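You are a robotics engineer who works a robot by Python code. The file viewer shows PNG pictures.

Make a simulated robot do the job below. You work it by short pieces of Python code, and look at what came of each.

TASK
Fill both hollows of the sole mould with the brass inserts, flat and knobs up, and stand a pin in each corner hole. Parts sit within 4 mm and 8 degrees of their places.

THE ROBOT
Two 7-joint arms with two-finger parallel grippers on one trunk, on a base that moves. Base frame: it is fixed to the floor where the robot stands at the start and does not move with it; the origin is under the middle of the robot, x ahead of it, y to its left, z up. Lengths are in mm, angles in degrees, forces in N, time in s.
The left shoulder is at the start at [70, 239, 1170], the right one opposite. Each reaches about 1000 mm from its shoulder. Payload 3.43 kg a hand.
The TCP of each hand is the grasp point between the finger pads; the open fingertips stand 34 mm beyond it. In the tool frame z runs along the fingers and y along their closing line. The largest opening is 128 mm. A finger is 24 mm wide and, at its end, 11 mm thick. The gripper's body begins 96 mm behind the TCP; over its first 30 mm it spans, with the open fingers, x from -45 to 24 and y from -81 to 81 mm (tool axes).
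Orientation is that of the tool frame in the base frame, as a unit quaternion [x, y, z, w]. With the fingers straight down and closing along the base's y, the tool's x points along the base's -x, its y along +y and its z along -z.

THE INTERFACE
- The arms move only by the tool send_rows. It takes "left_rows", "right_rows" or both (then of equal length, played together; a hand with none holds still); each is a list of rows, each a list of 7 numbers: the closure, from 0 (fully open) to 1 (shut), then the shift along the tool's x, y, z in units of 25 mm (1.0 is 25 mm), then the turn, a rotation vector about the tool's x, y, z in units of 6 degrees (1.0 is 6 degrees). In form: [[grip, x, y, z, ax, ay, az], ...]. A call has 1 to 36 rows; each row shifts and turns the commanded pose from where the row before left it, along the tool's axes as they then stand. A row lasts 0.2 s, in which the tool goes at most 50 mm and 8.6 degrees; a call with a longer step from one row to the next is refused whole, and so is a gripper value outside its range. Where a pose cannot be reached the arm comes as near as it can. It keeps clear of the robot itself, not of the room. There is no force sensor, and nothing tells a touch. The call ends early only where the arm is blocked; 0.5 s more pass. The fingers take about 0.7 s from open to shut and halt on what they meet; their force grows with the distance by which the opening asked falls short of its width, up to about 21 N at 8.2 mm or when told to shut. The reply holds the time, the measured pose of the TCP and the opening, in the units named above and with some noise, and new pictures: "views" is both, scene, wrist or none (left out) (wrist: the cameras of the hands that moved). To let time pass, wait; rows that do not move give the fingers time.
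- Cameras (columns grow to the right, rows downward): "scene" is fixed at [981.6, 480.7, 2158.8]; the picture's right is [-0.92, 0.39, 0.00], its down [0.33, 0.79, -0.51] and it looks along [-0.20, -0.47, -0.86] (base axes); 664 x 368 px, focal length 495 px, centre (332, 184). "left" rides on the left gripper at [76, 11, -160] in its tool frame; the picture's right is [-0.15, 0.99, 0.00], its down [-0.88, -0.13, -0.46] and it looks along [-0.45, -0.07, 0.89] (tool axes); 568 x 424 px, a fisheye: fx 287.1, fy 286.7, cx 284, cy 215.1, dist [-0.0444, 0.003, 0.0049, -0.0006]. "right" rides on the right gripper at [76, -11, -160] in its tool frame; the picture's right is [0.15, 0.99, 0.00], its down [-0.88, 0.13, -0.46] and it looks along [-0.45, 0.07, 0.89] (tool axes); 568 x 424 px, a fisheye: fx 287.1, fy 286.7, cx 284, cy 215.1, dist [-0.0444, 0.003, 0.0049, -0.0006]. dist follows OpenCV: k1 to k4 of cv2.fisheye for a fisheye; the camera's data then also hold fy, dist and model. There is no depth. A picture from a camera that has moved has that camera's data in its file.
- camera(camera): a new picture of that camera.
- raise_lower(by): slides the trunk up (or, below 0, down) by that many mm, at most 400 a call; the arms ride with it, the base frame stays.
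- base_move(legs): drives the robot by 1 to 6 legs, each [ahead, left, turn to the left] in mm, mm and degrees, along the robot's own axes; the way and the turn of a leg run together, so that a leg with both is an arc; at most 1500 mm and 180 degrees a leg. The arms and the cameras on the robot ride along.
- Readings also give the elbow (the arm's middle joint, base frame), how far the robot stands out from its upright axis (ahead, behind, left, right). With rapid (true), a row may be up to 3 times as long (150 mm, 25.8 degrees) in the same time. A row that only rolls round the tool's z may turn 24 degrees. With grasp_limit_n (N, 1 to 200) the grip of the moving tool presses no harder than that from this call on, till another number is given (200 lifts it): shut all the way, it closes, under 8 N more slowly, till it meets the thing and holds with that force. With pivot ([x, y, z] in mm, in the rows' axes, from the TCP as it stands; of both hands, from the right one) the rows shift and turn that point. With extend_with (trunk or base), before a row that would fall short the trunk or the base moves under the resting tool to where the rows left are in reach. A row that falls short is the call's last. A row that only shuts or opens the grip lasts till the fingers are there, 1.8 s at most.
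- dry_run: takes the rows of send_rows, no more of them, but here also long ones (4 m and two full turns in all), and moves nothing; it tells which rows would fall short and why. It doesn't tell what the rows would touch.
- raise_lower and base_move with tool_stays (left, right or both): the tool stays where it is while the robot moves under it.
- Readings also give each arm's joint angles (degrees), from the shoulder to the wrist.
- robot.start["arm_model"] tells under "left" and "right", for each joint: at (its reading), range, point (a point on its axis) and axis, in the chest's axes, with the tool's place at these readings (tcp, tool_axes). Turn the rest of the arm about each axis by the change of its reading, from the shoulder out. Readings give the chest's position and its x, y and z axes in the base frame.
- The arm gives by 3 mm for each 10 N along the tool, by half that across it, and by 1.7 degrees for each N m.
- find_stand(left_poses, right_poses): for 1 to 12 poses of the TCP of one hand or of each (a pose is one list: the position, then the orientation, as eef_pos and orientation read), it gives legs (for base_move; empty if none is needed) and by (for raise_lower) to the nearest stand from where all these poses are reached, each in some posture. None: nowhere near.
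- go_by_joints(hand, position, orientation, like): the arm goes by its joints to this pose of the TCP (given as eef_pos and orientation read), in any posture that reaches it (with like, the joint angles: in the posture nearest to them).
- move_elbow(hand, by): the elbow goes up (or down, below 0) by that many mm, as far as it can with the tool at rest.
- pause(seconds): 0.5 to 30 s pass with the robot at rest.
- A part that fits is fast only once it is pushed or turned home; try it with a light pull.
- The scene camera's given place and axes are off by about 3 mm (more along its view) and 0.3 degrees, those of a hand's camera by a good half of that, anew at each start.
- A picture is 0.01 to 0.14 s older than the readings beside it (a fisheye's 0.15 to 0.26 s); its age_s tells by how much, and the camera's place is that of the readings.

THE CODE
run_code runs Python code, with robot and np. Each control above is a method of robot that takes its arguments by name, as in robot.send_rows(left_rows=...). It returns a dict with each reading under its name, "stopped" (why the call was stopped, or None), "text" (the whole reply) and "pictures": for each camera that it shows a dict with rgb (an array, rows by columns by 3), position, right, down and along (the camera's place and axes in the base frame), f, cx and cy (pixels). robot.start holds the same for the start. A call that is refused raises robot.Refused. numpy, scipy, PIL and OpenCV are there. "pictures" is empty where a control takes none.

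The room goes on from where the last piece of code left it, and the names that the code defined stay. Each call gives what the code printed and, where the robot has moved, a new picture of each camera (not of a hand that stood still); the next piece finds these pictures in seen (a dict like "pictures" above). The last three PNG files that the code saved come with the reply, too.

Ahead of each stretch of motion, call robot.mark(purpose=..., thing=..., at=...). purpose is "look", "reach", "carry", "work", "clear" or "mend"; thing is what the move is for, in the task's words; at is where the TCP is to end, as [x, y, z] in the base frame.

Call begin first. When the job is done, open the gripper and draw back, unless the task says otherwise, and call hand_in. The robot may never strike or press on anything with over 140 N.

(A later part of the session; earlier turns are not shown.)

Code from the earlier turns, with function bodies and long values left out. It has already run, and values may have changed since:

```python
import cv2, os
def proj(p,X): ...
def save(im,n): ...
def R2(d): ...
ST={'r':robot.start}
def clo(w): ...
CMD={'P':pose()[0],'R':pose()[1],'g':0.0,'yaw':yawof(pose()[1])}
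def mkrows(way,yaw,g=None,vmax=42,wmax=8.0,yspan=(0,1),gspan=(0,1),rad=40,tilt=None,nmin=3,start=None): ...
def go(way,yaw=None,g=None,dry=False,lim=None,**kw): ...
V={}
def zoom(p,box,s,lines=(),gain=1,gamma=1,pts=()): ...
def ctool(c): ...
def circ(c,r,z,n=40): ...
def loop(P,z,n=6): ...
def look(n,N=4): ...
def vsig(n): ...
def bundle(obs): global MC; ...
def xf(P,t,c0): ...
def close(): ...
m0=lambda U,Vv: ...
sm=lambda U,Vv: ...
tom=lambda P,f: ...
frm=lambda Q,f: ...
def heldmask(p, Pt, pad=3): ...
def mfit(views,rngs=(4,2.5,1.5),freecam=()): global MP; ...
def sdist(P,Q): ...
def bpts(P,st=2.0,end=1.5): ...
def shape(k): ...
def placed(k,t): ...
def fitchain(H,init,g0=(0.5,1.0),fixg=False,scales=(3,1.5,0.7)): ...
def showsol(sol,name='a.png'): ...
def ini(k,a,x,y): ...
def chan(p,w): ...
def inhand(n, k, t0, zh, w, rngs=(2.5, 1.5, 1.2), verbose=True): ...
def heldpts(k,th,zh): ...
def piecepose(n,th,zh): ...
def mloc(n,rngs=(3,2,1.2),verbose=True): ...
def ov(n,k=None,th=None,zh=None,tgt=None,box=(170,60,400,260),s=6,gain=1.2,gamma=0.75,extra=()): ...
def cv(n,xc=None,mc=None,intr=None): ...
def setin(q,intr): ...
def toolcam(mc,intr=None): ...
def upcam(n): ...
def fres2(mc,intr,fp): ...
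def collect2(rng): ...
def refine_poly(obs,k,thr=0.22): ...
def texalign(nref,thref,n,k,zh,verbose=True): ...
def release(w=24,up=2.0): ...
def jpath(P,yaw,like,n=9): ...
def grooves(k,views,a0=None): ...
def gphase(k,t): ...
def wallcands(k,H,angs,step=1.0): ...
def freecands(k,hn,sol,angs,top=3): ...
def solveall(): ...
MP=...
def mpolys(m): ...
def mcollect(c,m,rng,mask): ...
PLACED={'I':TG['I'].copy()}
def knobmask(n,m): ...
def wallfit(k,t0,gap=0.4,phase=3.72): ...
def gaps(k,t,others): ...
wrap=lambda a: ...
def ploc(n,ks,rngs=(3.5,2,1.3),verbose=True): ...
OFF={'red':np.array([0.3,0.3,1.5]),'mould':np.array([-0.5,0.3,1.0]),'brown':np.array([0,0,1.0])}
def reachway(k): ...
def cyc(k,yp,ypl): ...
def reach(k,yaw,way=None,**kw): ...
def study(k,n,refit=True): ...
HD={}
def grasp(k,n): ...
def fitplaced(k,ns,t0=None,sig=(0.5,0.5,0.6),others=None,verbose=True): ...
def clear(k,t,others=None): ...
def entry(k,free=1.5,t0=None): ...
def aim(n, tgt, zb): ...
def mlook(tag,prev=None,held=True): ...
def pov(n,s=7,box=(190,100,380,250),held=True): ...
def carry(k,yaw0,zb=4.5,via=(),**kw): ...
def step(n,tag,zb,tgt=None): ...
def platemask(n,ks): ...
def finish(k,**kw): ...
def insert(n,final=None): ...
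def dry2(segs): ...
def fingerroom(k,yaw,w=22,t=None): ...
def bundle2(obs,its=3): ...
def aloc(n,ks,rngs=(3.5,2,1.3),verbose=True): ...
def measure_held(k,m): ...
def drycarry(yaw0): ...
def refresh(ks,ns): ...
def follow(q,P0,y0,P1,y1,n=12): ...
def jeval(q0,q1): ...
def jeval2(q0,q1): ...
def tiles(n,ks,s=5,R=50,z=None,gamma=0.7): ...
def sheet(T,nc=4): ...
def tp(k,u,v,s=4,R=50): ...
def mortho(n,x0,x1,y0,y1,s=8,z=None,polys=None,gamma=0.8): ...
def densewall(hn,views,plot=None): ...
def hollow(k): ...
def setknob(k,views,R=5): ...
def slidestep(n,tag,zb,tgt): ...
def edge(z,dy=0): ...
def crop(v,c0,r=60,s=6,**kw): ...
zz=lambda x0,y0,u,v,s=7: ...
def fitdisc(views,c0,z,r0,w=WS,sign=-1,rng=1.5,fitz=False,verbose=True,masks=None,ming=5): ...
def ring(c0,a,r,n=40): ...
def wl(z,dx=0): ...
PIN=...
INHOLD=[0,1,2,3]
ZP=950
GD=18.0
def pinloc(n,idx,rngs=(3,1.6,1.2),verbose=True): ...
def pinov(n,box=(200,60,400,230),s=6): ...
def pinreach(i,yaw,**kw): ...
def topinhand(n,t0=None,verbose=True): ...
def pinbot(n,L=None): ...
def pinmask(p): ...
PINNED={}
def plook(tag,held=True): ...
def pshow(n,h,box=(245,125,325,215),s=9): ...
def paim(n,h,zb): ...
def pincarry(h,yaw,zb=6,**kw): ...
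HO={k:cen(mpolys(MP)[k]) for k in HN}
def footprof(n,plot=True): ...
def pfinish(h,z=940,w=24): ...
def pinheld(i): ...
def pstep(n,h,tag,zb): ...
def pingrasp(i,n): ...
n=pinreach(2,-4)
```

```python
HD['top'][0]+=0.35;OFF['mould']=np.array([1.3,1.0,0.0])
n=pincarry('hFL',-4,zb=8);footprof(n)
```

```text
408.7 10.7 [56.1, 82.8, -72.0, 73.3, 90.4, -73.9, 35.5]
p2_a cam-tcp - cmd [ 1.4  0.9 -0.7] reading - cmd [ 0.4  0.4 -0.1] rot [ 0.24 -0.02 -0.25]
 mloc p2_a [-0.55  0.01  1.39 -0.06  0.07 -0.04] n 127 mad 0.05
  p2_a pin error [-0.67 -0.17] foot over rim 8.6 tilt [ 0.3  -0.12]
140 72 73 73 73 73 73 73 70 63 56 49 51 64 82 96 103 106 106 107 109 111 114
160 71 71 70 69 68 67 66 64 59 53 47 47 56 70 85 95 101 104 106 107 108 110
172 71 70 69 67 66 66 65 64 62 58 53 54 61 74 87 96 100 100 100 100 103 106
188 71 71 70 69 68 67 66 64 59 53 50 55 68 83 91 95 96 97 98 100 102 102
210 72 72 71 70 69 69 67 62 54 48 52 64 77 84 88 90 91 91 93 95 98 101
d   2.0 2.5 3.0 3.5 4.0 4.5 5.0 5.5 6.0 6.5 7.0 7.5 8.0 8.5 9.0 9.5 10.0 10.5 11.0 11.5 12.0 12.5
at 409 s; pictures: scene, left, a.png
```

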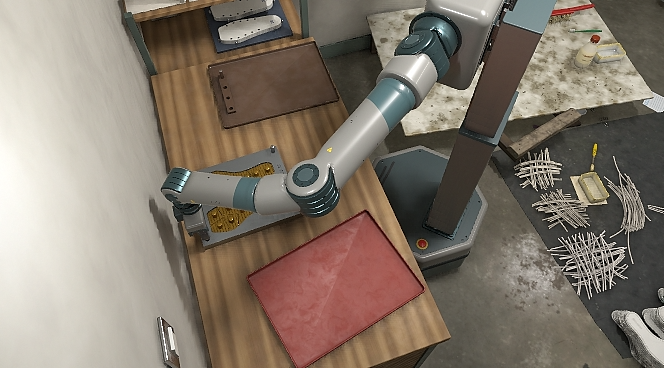

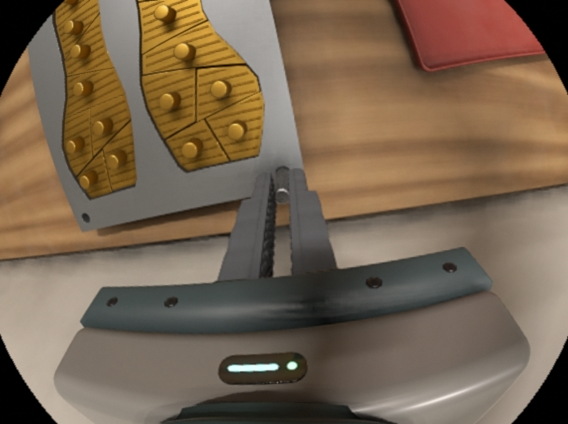

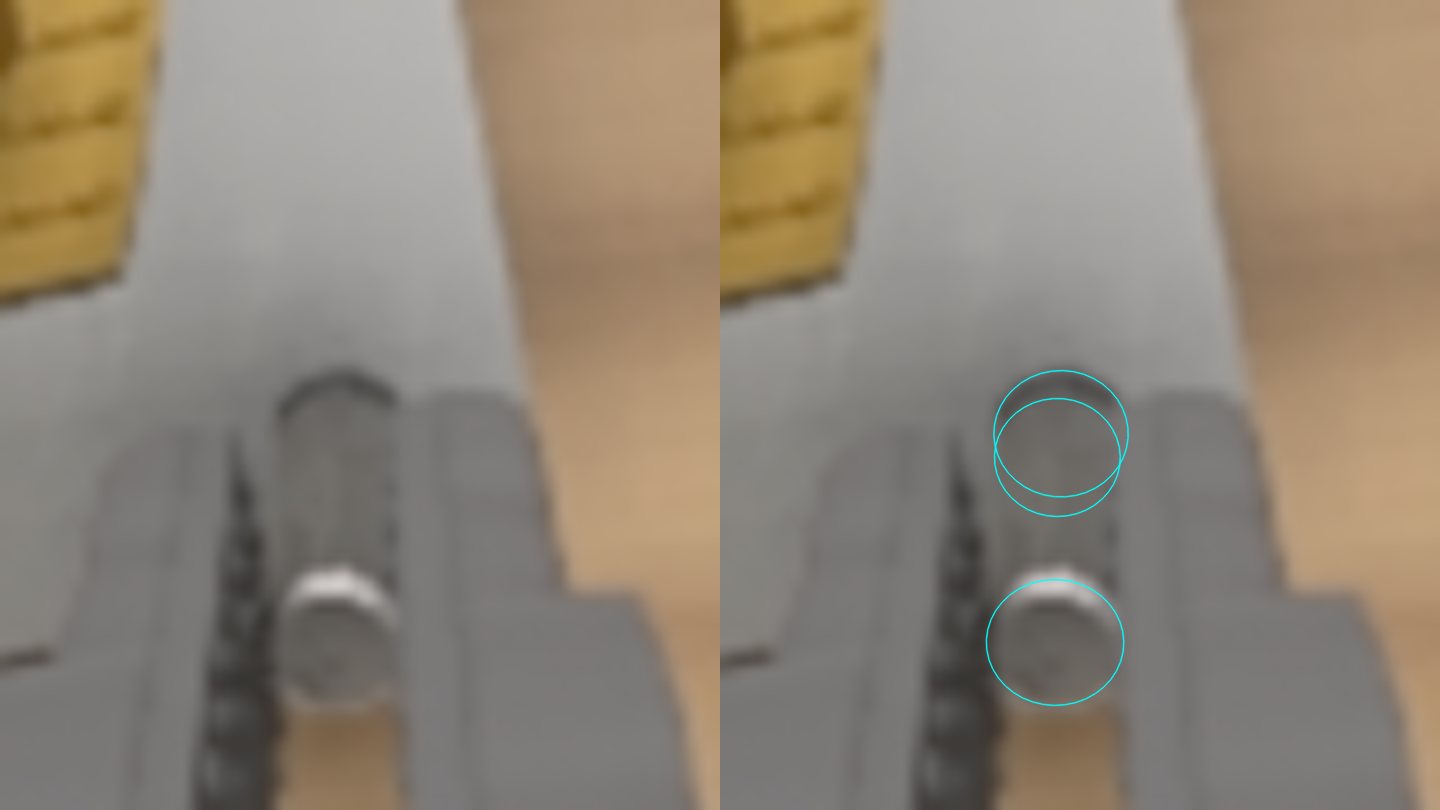

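```python
HD['top'][0]-=0.15
n=pstep(n,'hFL','_b',-6);save(cv2.imread('a.png')[...,::-1],'b.png')
if HD['zb']<-3.8: n=pstep(n,'hFL','_c',-14.3)
```

```text
p2_a pin error [-0.82 -0.16] foot over rim 8.6 tilt [ 0.3  -0.12]
p2_b cam-tcp - cmd [1.1 0.2 0.5] reading - cmd [-0.5 -0.6  0.9] rot [ 0.32  0.04 -0.27]
 mloc p2_b [-0.76 -0.09  0.4  -0.04  0.06  0.03] n 119 mad 0.06
  p2_b pin error [-0.52 -0.5 ] foot over rim -5.7 tilt [ 0.36 -0.22]
  short of aim 0.3
  p2_b pin error [-0.52 -0.5 ] foot over rim -5.7 tilt [ 0.36 -0.22]
t 412.5 n 4 P [1080.3 -204.9  893.4] err [-0.1 -1.5  0.8] rot err [ 0.35  0.22 -0.13] w 10.7 q [54.3, 81.4, -72.5, 71.4, 90.7, -71.6, 34.9] elb [809.3, -27.7, 1240.4]
p2_c cam-tcp - cmd [ 1.2 -0.6  2.5] reading - cmd [ 0.1 -1.5  0.8] rot [ 0.31  0.09 -0.28]
 mloc p2_c [-0.99  0.2   0.15 -0.03  0.08  0.11] n 117 mad 0.05
  p2_c pin error [-0.23 -0.43] foot over rim -12.7 tilt [ 0.43 -0.22]
  short of aim 1.64
at 413 s; pictures: scene, left, b.png, a.png
```

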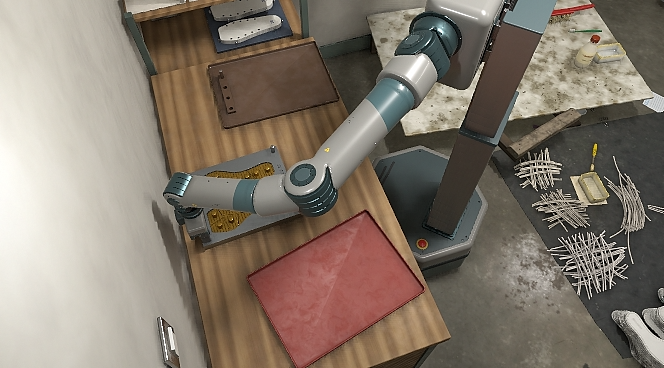

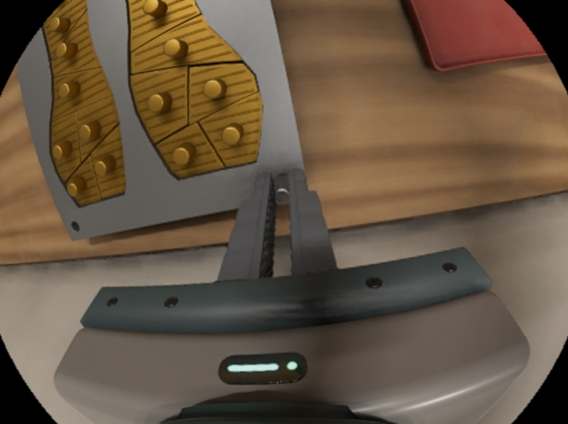

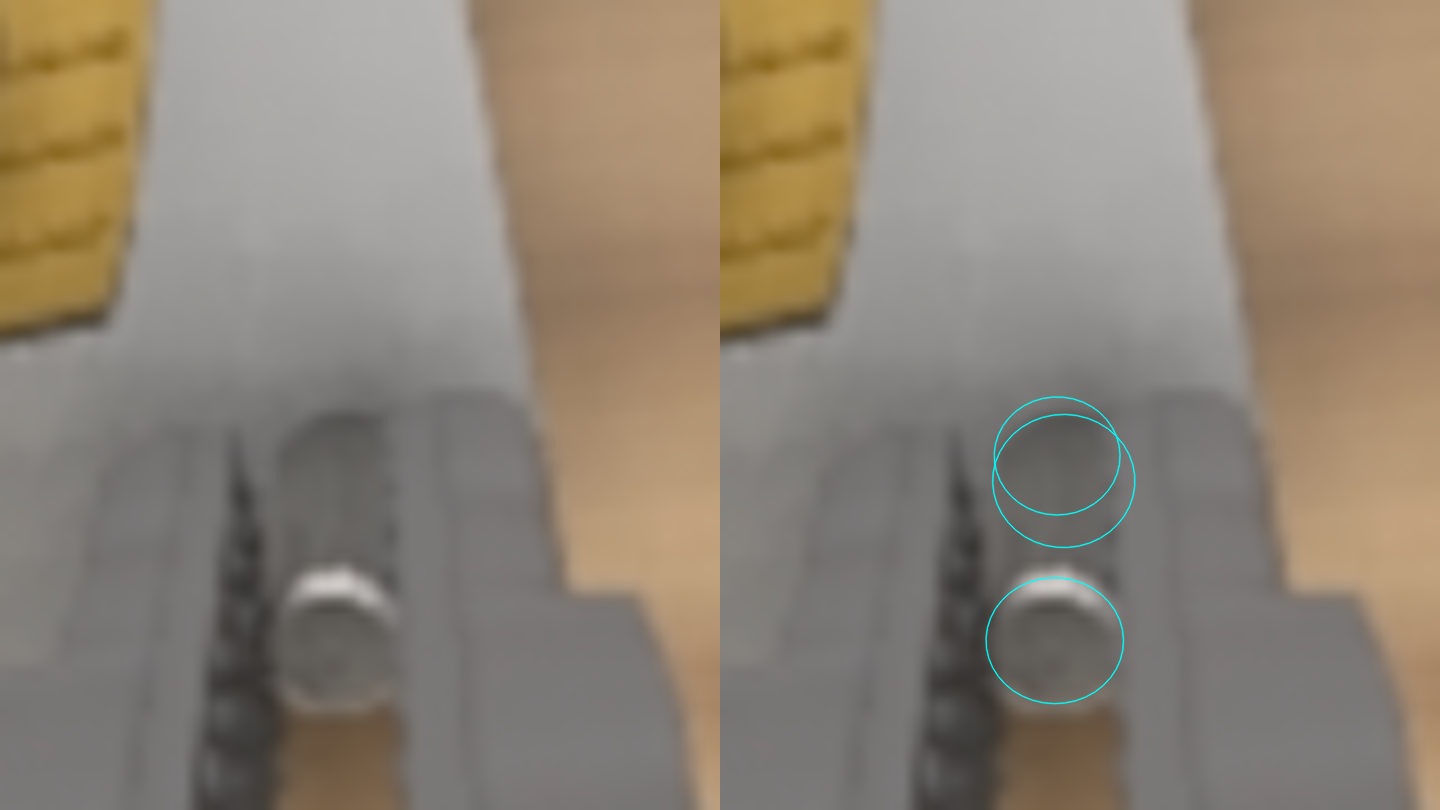

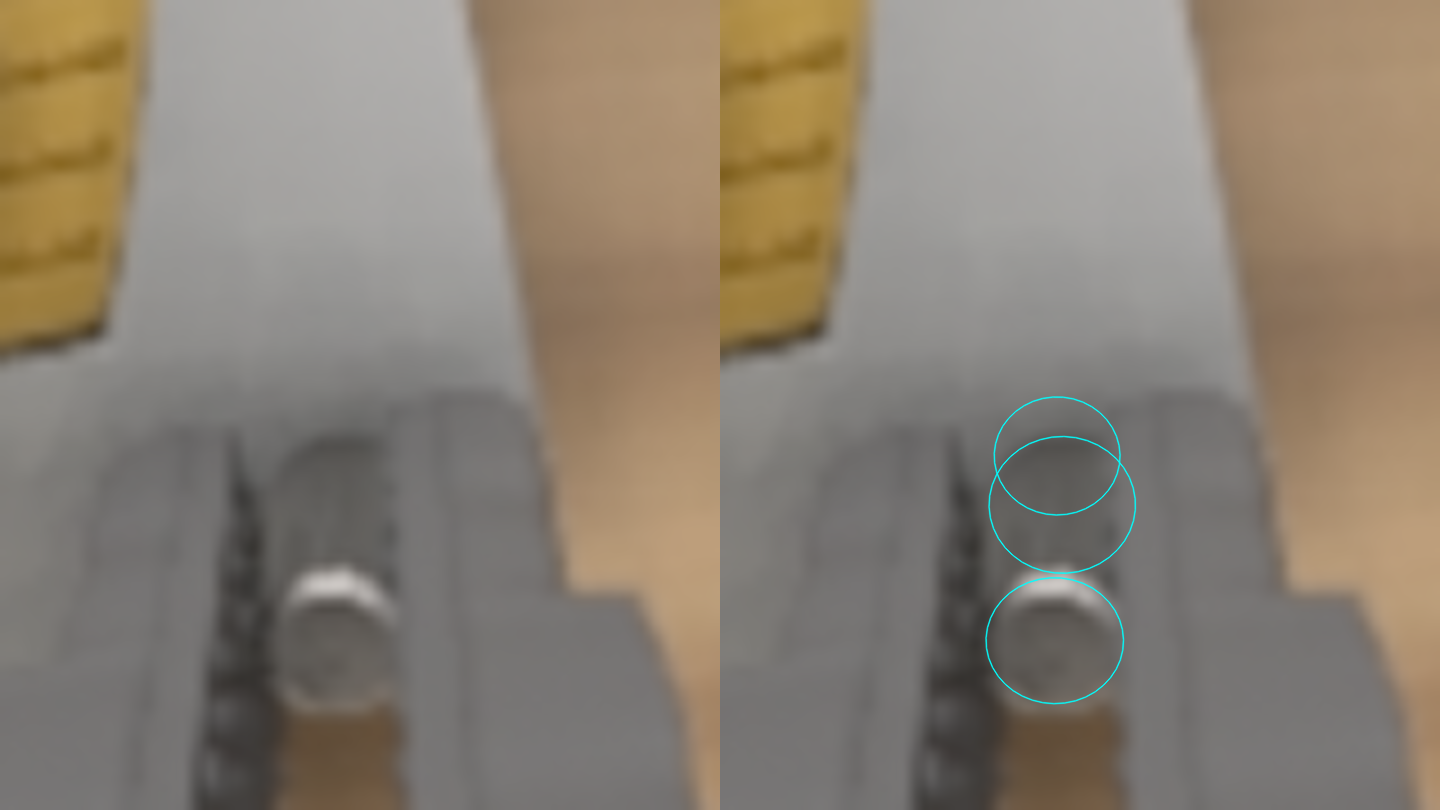

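```python
n=pfinish('hFL')
dry2([([(*PIN[3][:2],940),(*PIN[3][:2],885)],-70,{}),([(*PIN[3][:2],ZP),(*HO['hFR'],ZP),(*HO['hFR'],892)],-4,{})])
OFF['brown']=np.array([-0.5,0.8,0.3]);RP=5.5
n=pinreach(3,-70,yspan=(0.3,0.8))
```

```text
w 24.6 None
t 415.1 n 4 P [1081.  -204.6  940.4] err [ 0.6 -1.2  0.4] rot err [ 0.36  0.33 -0.13] w 24.6 q [57.3, 83.5, -69.7, 74.2, 89.8, -77.5, 35.9] elb [805.6, -17.5, 1253.6]
p2_d cam-tcp - cmd [-0.  -0.7  1.7] reading - cmd [ 0.7 -1.2  0.6] rot [ 0.28  0.16 -0.28]
 mloc p2_d [ 0.06  0.09 -0.52  0.02  0.02  0.04] n 132 mad 0.05
disc [1081.54 -203.97    5.82  875.89] n 34 mad 0.31
top off centre [ 0.11 -0.56]
[13, 23] every row is in reach
t 421.1 n 22 P [ 860.6 -805.7  915.1] err [-1.4 -1.4 -0.1] rot err [ 0.    0.   -0.21] w 29.6 q [75.8, 19.0, -80.3, 51.4, 76.4, -85.3, 11.7] elb [778.1, -471.5, 1186.2]
p3_h cam-tcp - cmd [-1.5 -0.6 -0.1] reading - cmd [-1.4 -1.2 -0.2] rot [-0.06 -0.04 -0.19]
 pinloc p3_h [ 0.08  0.03  0.01 -0.   -0.    0.   -0.1 ] sd z 1.17 n 45 mad 0.16 [3]
at 422 s; pictures: scene, left, b.png, a.png
```

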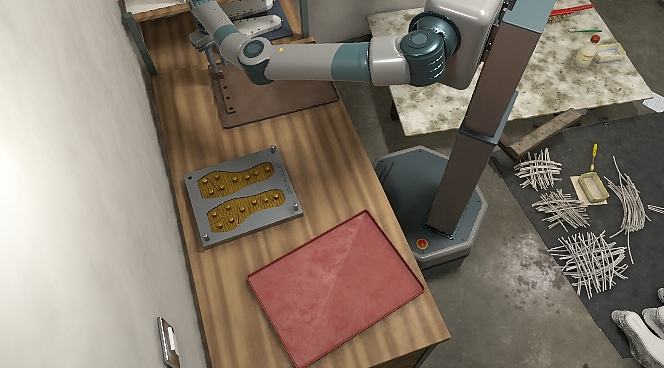

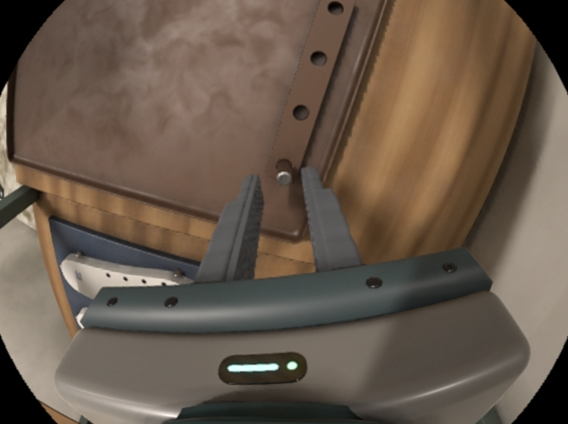

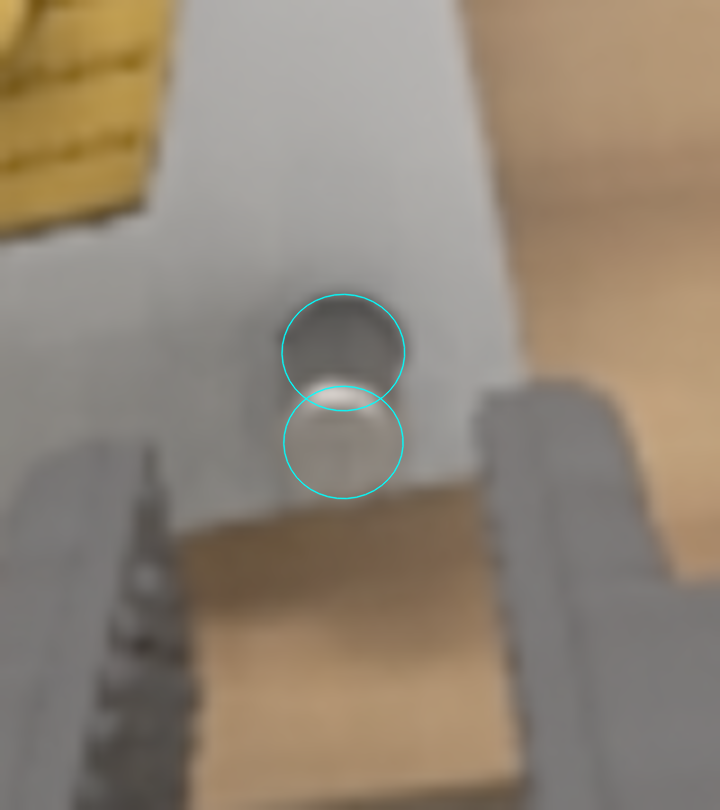

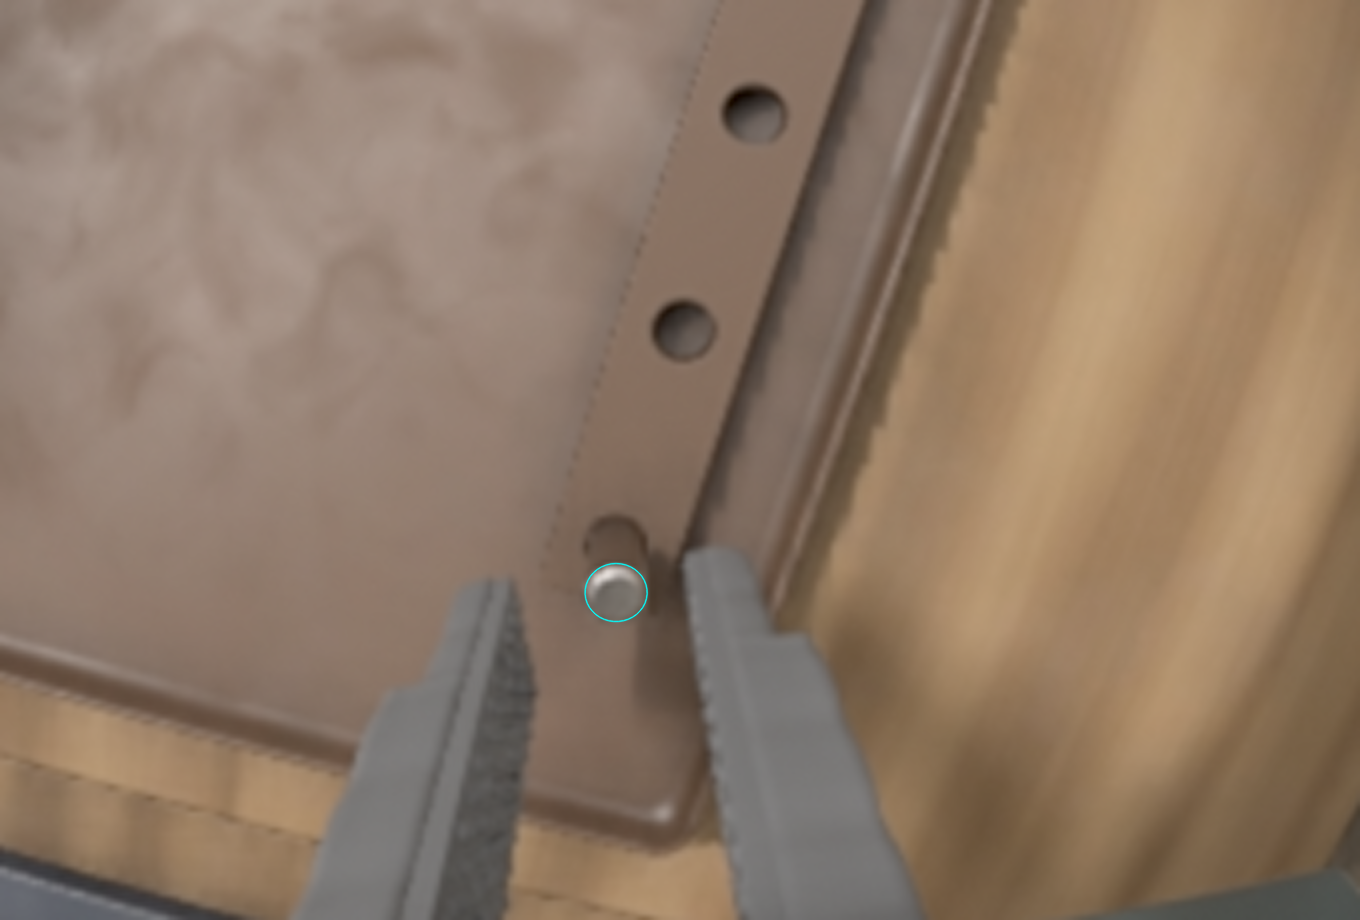

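```python
g=pingrasp(3,n)
```

```text
move [  1.1   1.4 -30.3]
t 422.9 n 4 P [ 861.9 -803.3  883.7] err [-1.2 -0.4 -1.2] rot err [-0.09  0.07 -0.21] w 29.6 q [73.6, 18.3, -80.2, 49.1, 75.3, -83.0, 10.2] elb [773.0, -473.7, 1171.9]
p3_o cam-tcp - cmd [-0.8 -0.8 -0.8] reading - cmd [-1.6 -0.5 -1.4] rot [-0.12  0.04 -0.26]
 pinloc p3_o [-0.48  1.39 -0.25  0.02  0.01 -0.    0.  ] sd z 1.16 n 48 mad 0.16 [3]
left to go [ 1.09 -0.49] 1.03
w 10.7 None
p3_g cam-tcp - cmd [-1.4  0.9  0.2] reading - cmd [-1.7 -0.3 -1.5] rot [-0.02  0.05 -0.24]
top in hand before closing [  1.07  -0.71 -17.57] tilt [0.05 0.1 ]
at 425 s; pictures: scene, left, a.png
```

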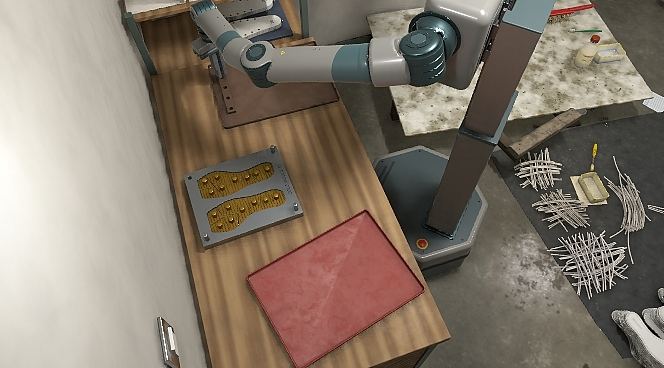

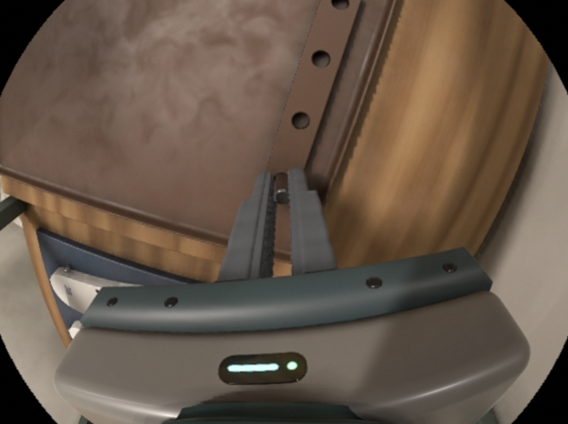

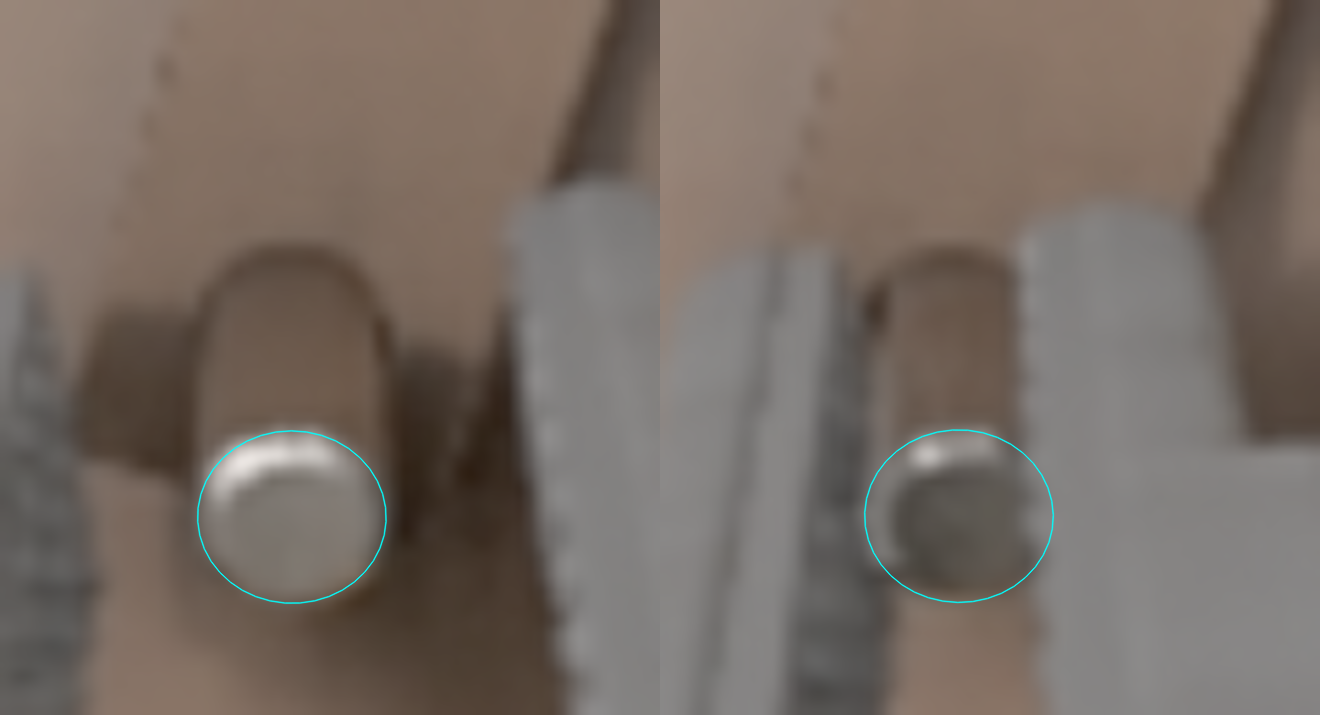

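```python
OFF['mould']=np.array([0.5,0.3,0.5])
n=pincarry('hFR',-4,zb=8,yspan=(0.15,0.62));footprof(n)
```

```text
430.5 10.7 [67.0, 60.8, -73.0, 66.5, 81.2, -82.6, 50.4]
p3_a cam-tcp - cmd [2.1 1.2 0.6] reading - cmd [ 1.6 -1.2 -1.1] rot [ 0.01  0.06 -0.35]
 mloc p3_a [-1.32 -1.32 -0.79 -0.04  0.05  0.02] n 99 mad 0.03
  p3_a pin error [ 0.08 -0.56] foot over rim 7.2 tilt [ 0.18 -0.05]
140 69 68 67 66 66 66 63 56 48 39 34 37 51 73 93 104 107 108 108 108 110 111
160 68 67 66 65 64 64 62 59 53 48 44 45 52 65 80 93 102 107 109 110 111 110
172 68 67 66 65 65 65 64 60 54 47 43 44 54 68 82 94 102 105 105 106 107 108
188 69 68 68 67 65 65 65 64 61 60 59 60 67 79 89 94 97 99 100 102 103 104
210 70 69 69 67 66 66 67 70 72 73 74 77 80 82 84 86 88 90 91 93 95 98
d   2.0 2.5 3.0 3.5 4.0 4.5 5.0 5.5 6.0 6.5 7.0 7.5 8.0 8.5 9.0 9.5 10.0 10.5 11.0 11.5 12.0 12.5
at 431 s; pictures: scene, left, a.png
```

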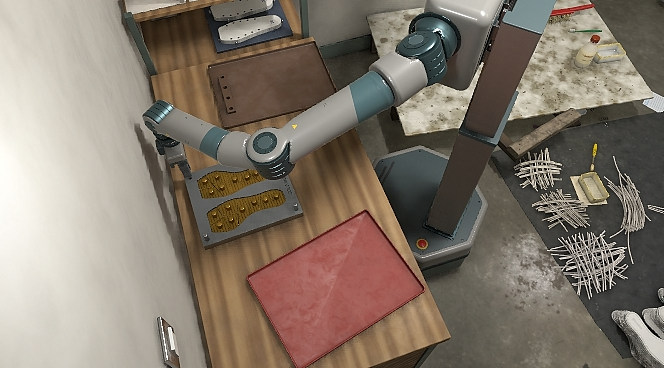

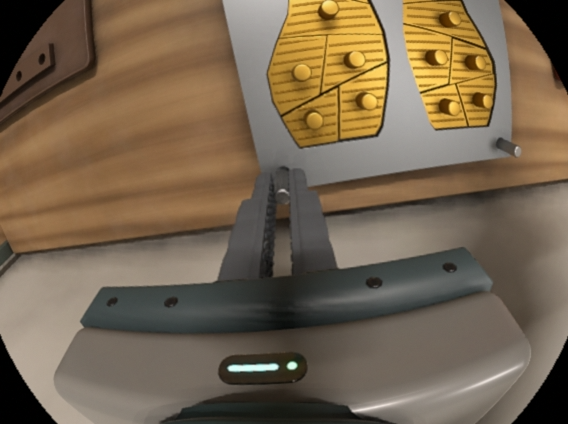

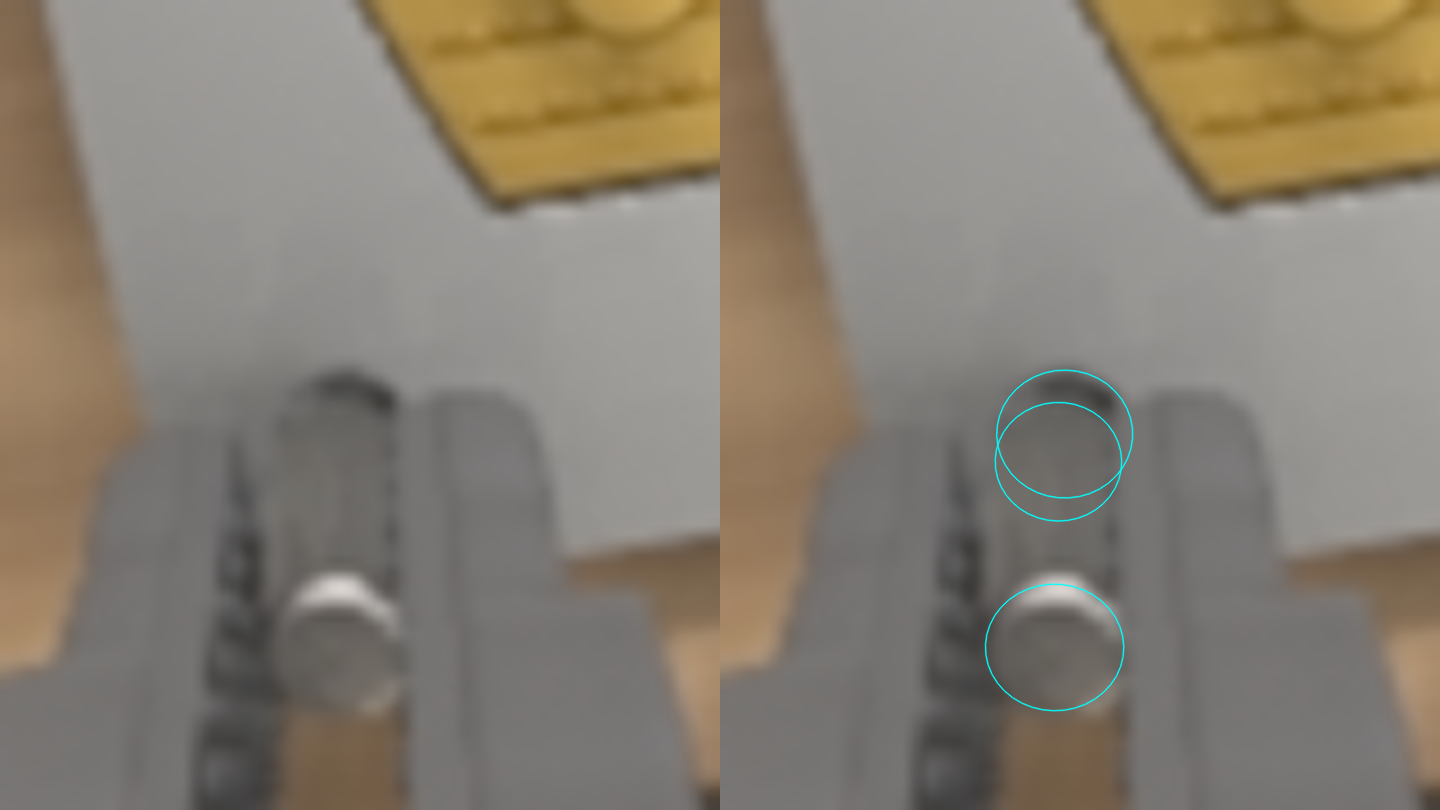

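```python
n=pstep(n,'hFR','_b',-6);save(cv2.imread('a.png')[...,::-1],'b.png')
if HD['zb']<-3.8: n=pstep(n,'hFR','_c',-14.3)
```

```text
p3_a pin error [ 0.08 -0.56] foot over rim 7.2 tilt [ 0.18 -0.05]
p3_b cam-tcp - cmd [-0.6  0.1  1.3] reading - cmd [-0.3 -1.6 -0.7] rot [ 0.02  0.08 -0.3 ]
 mloc p3_b [ 0.39 -0.36 -0.83 -0.02  0.   -0.03] n 91 mad 0.03
  p3_b pin error [-0.93 -0.1 ] foot over rim -5.2 tilt [ 0.16 -0.08]
  short of aim 0.79
  p3_b pin error [-0.93 -0.1 ] foot over rim -5.2 tilt [ 0.16 -0.08]
t 434.3 n 4 P [1073.7 -427.2  893.3] err [-0.9 -0.9  1.7] rot err [-0.11  0.12 -0.13] w 10.7 q [65.1, 60.2, -72.8, 65.3, 81.1, -80.5, 49.8] elb [853.1, -172.6, 1190.5]
p3_c cam-tcp - cmd [1.3 0.  3.5] reading - cmd [-0.8 -0.9  1.7] rot [-0.09  0.03 -0.24]
 mloc p3_c [-1.55  0.06 -0.73 -0.    0.03 -0.02] n 89 mad 0.03
  p3_c pin error [-0.07  0.3 ] foot over rim -12.1 tilt [0.14 0.  ]
  short of aim 2.25
at 435 s; pictures: scene, left, b.png, a.png
```

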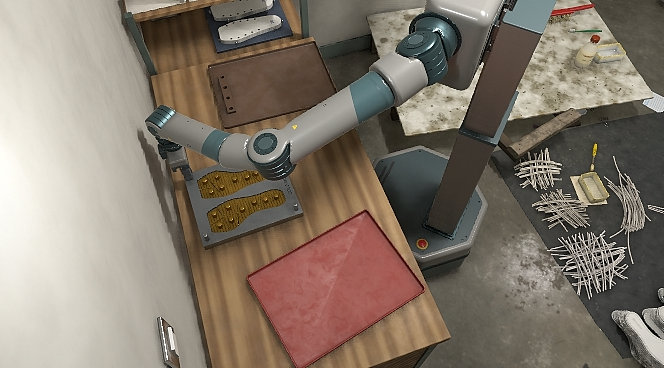

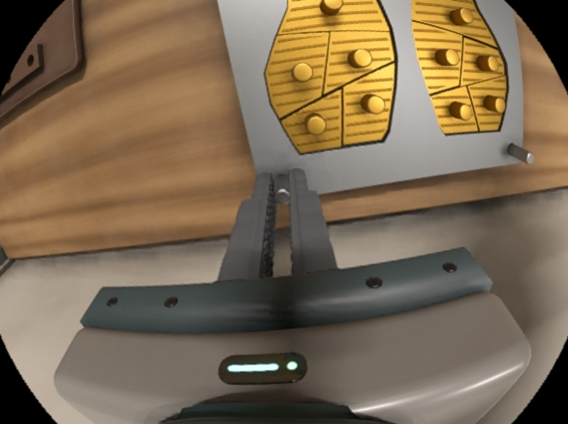

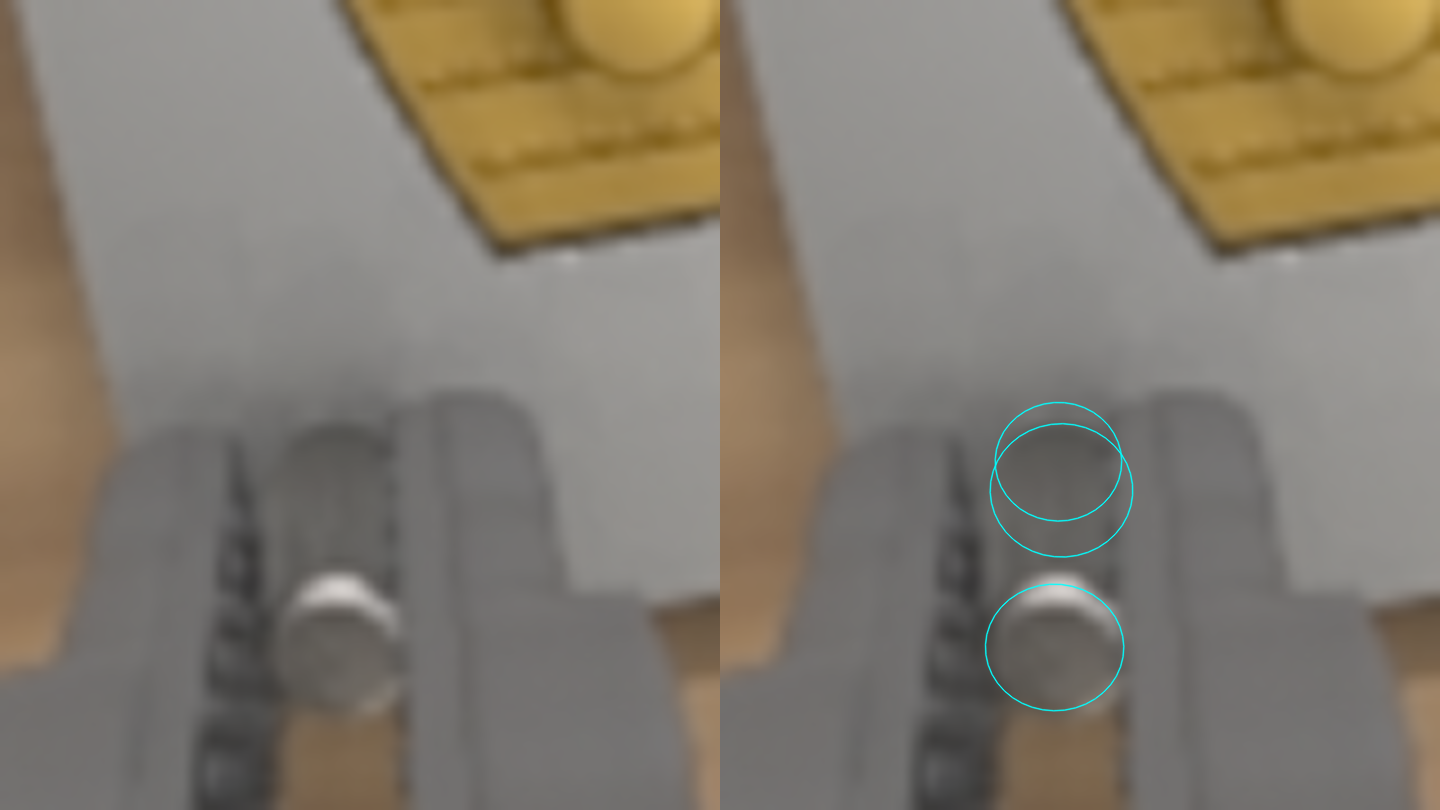

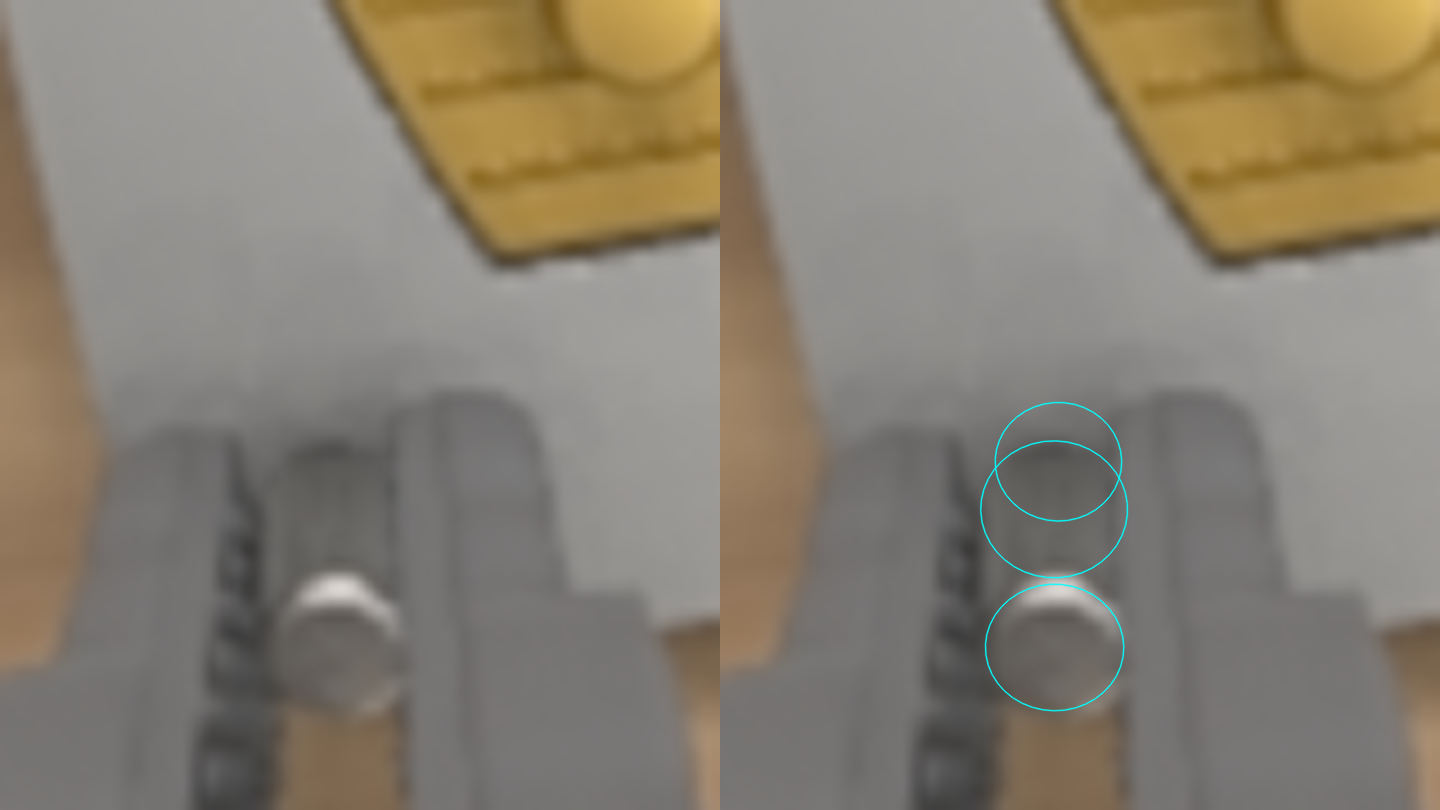

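```python
x,y,z=CMD['P'];END=(915,-450,1060)
robot.mark(purpose='clear',thing='pin in the far right corner hole',at=list(END))
st=dict(CMD);st['g']=clo(24);st['P']=CMD['P']+[0,0,1.0]
rows,e=mkrows([(x,y,965),END],-85,0.0,start=st,vmax=22,rad=25,yspan=(0.55,1),gspan=(0.35,0.9));txt=robot.dry_run(left_rows=rows)['text'];print(len(rows),txt);assert 'every row' in txt
release(24,1.0)
go([(x,y,965),END],-85,0.0,vmax=22,rad=25,yspan=(0.55,1),gspan=(0.35,0.9))
PINNED['hFR']=HO['hFR'].copy();HD['k']='end';n=plook('_d',held=False);c=cv(n)
save(zoom(c,(150,20,430,250),5,gamma=0.85),'a.png')
save(zoom(c,(150,20,430,250),5,[proj(c,loop(placed(l,t),MP[3]-5)) for l,t in PLACED.items()]+[proj(c,circ(t,7,MP[3]+11)) for t in PLACED.values()]+[proj(c,circ(X,5.5,MP[3]+29)) for X in HO.values()],gamma=0.85),'b.png')
```

```text
26 every row is in reach
w 23.8 None
t 441.4 n 26 P [ 914.4 -451.3 1059.8] err [-0.6 -1.3 -0.2] rot err [ 0.08 -0.08 -0.06] w 127.9 q [79.0, 69.7, -73.0, 105.3, 87.8, -97.4, -0.3] elb [849.1, -116.3, 1256.2]
end_d cam-tcp - cmd [-1.7 -0.3  0.2] reading - cmd [-0.6 -1.4 -0.1] rot [ 0.13 -0.03 -0.29]
 mloc end_d [ 1.15  0.87 -0.04  0.04 -0.06 -0.04] n 129 mad 0.05
at 442 s; pictures: scene, left, a.png, b.png
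```

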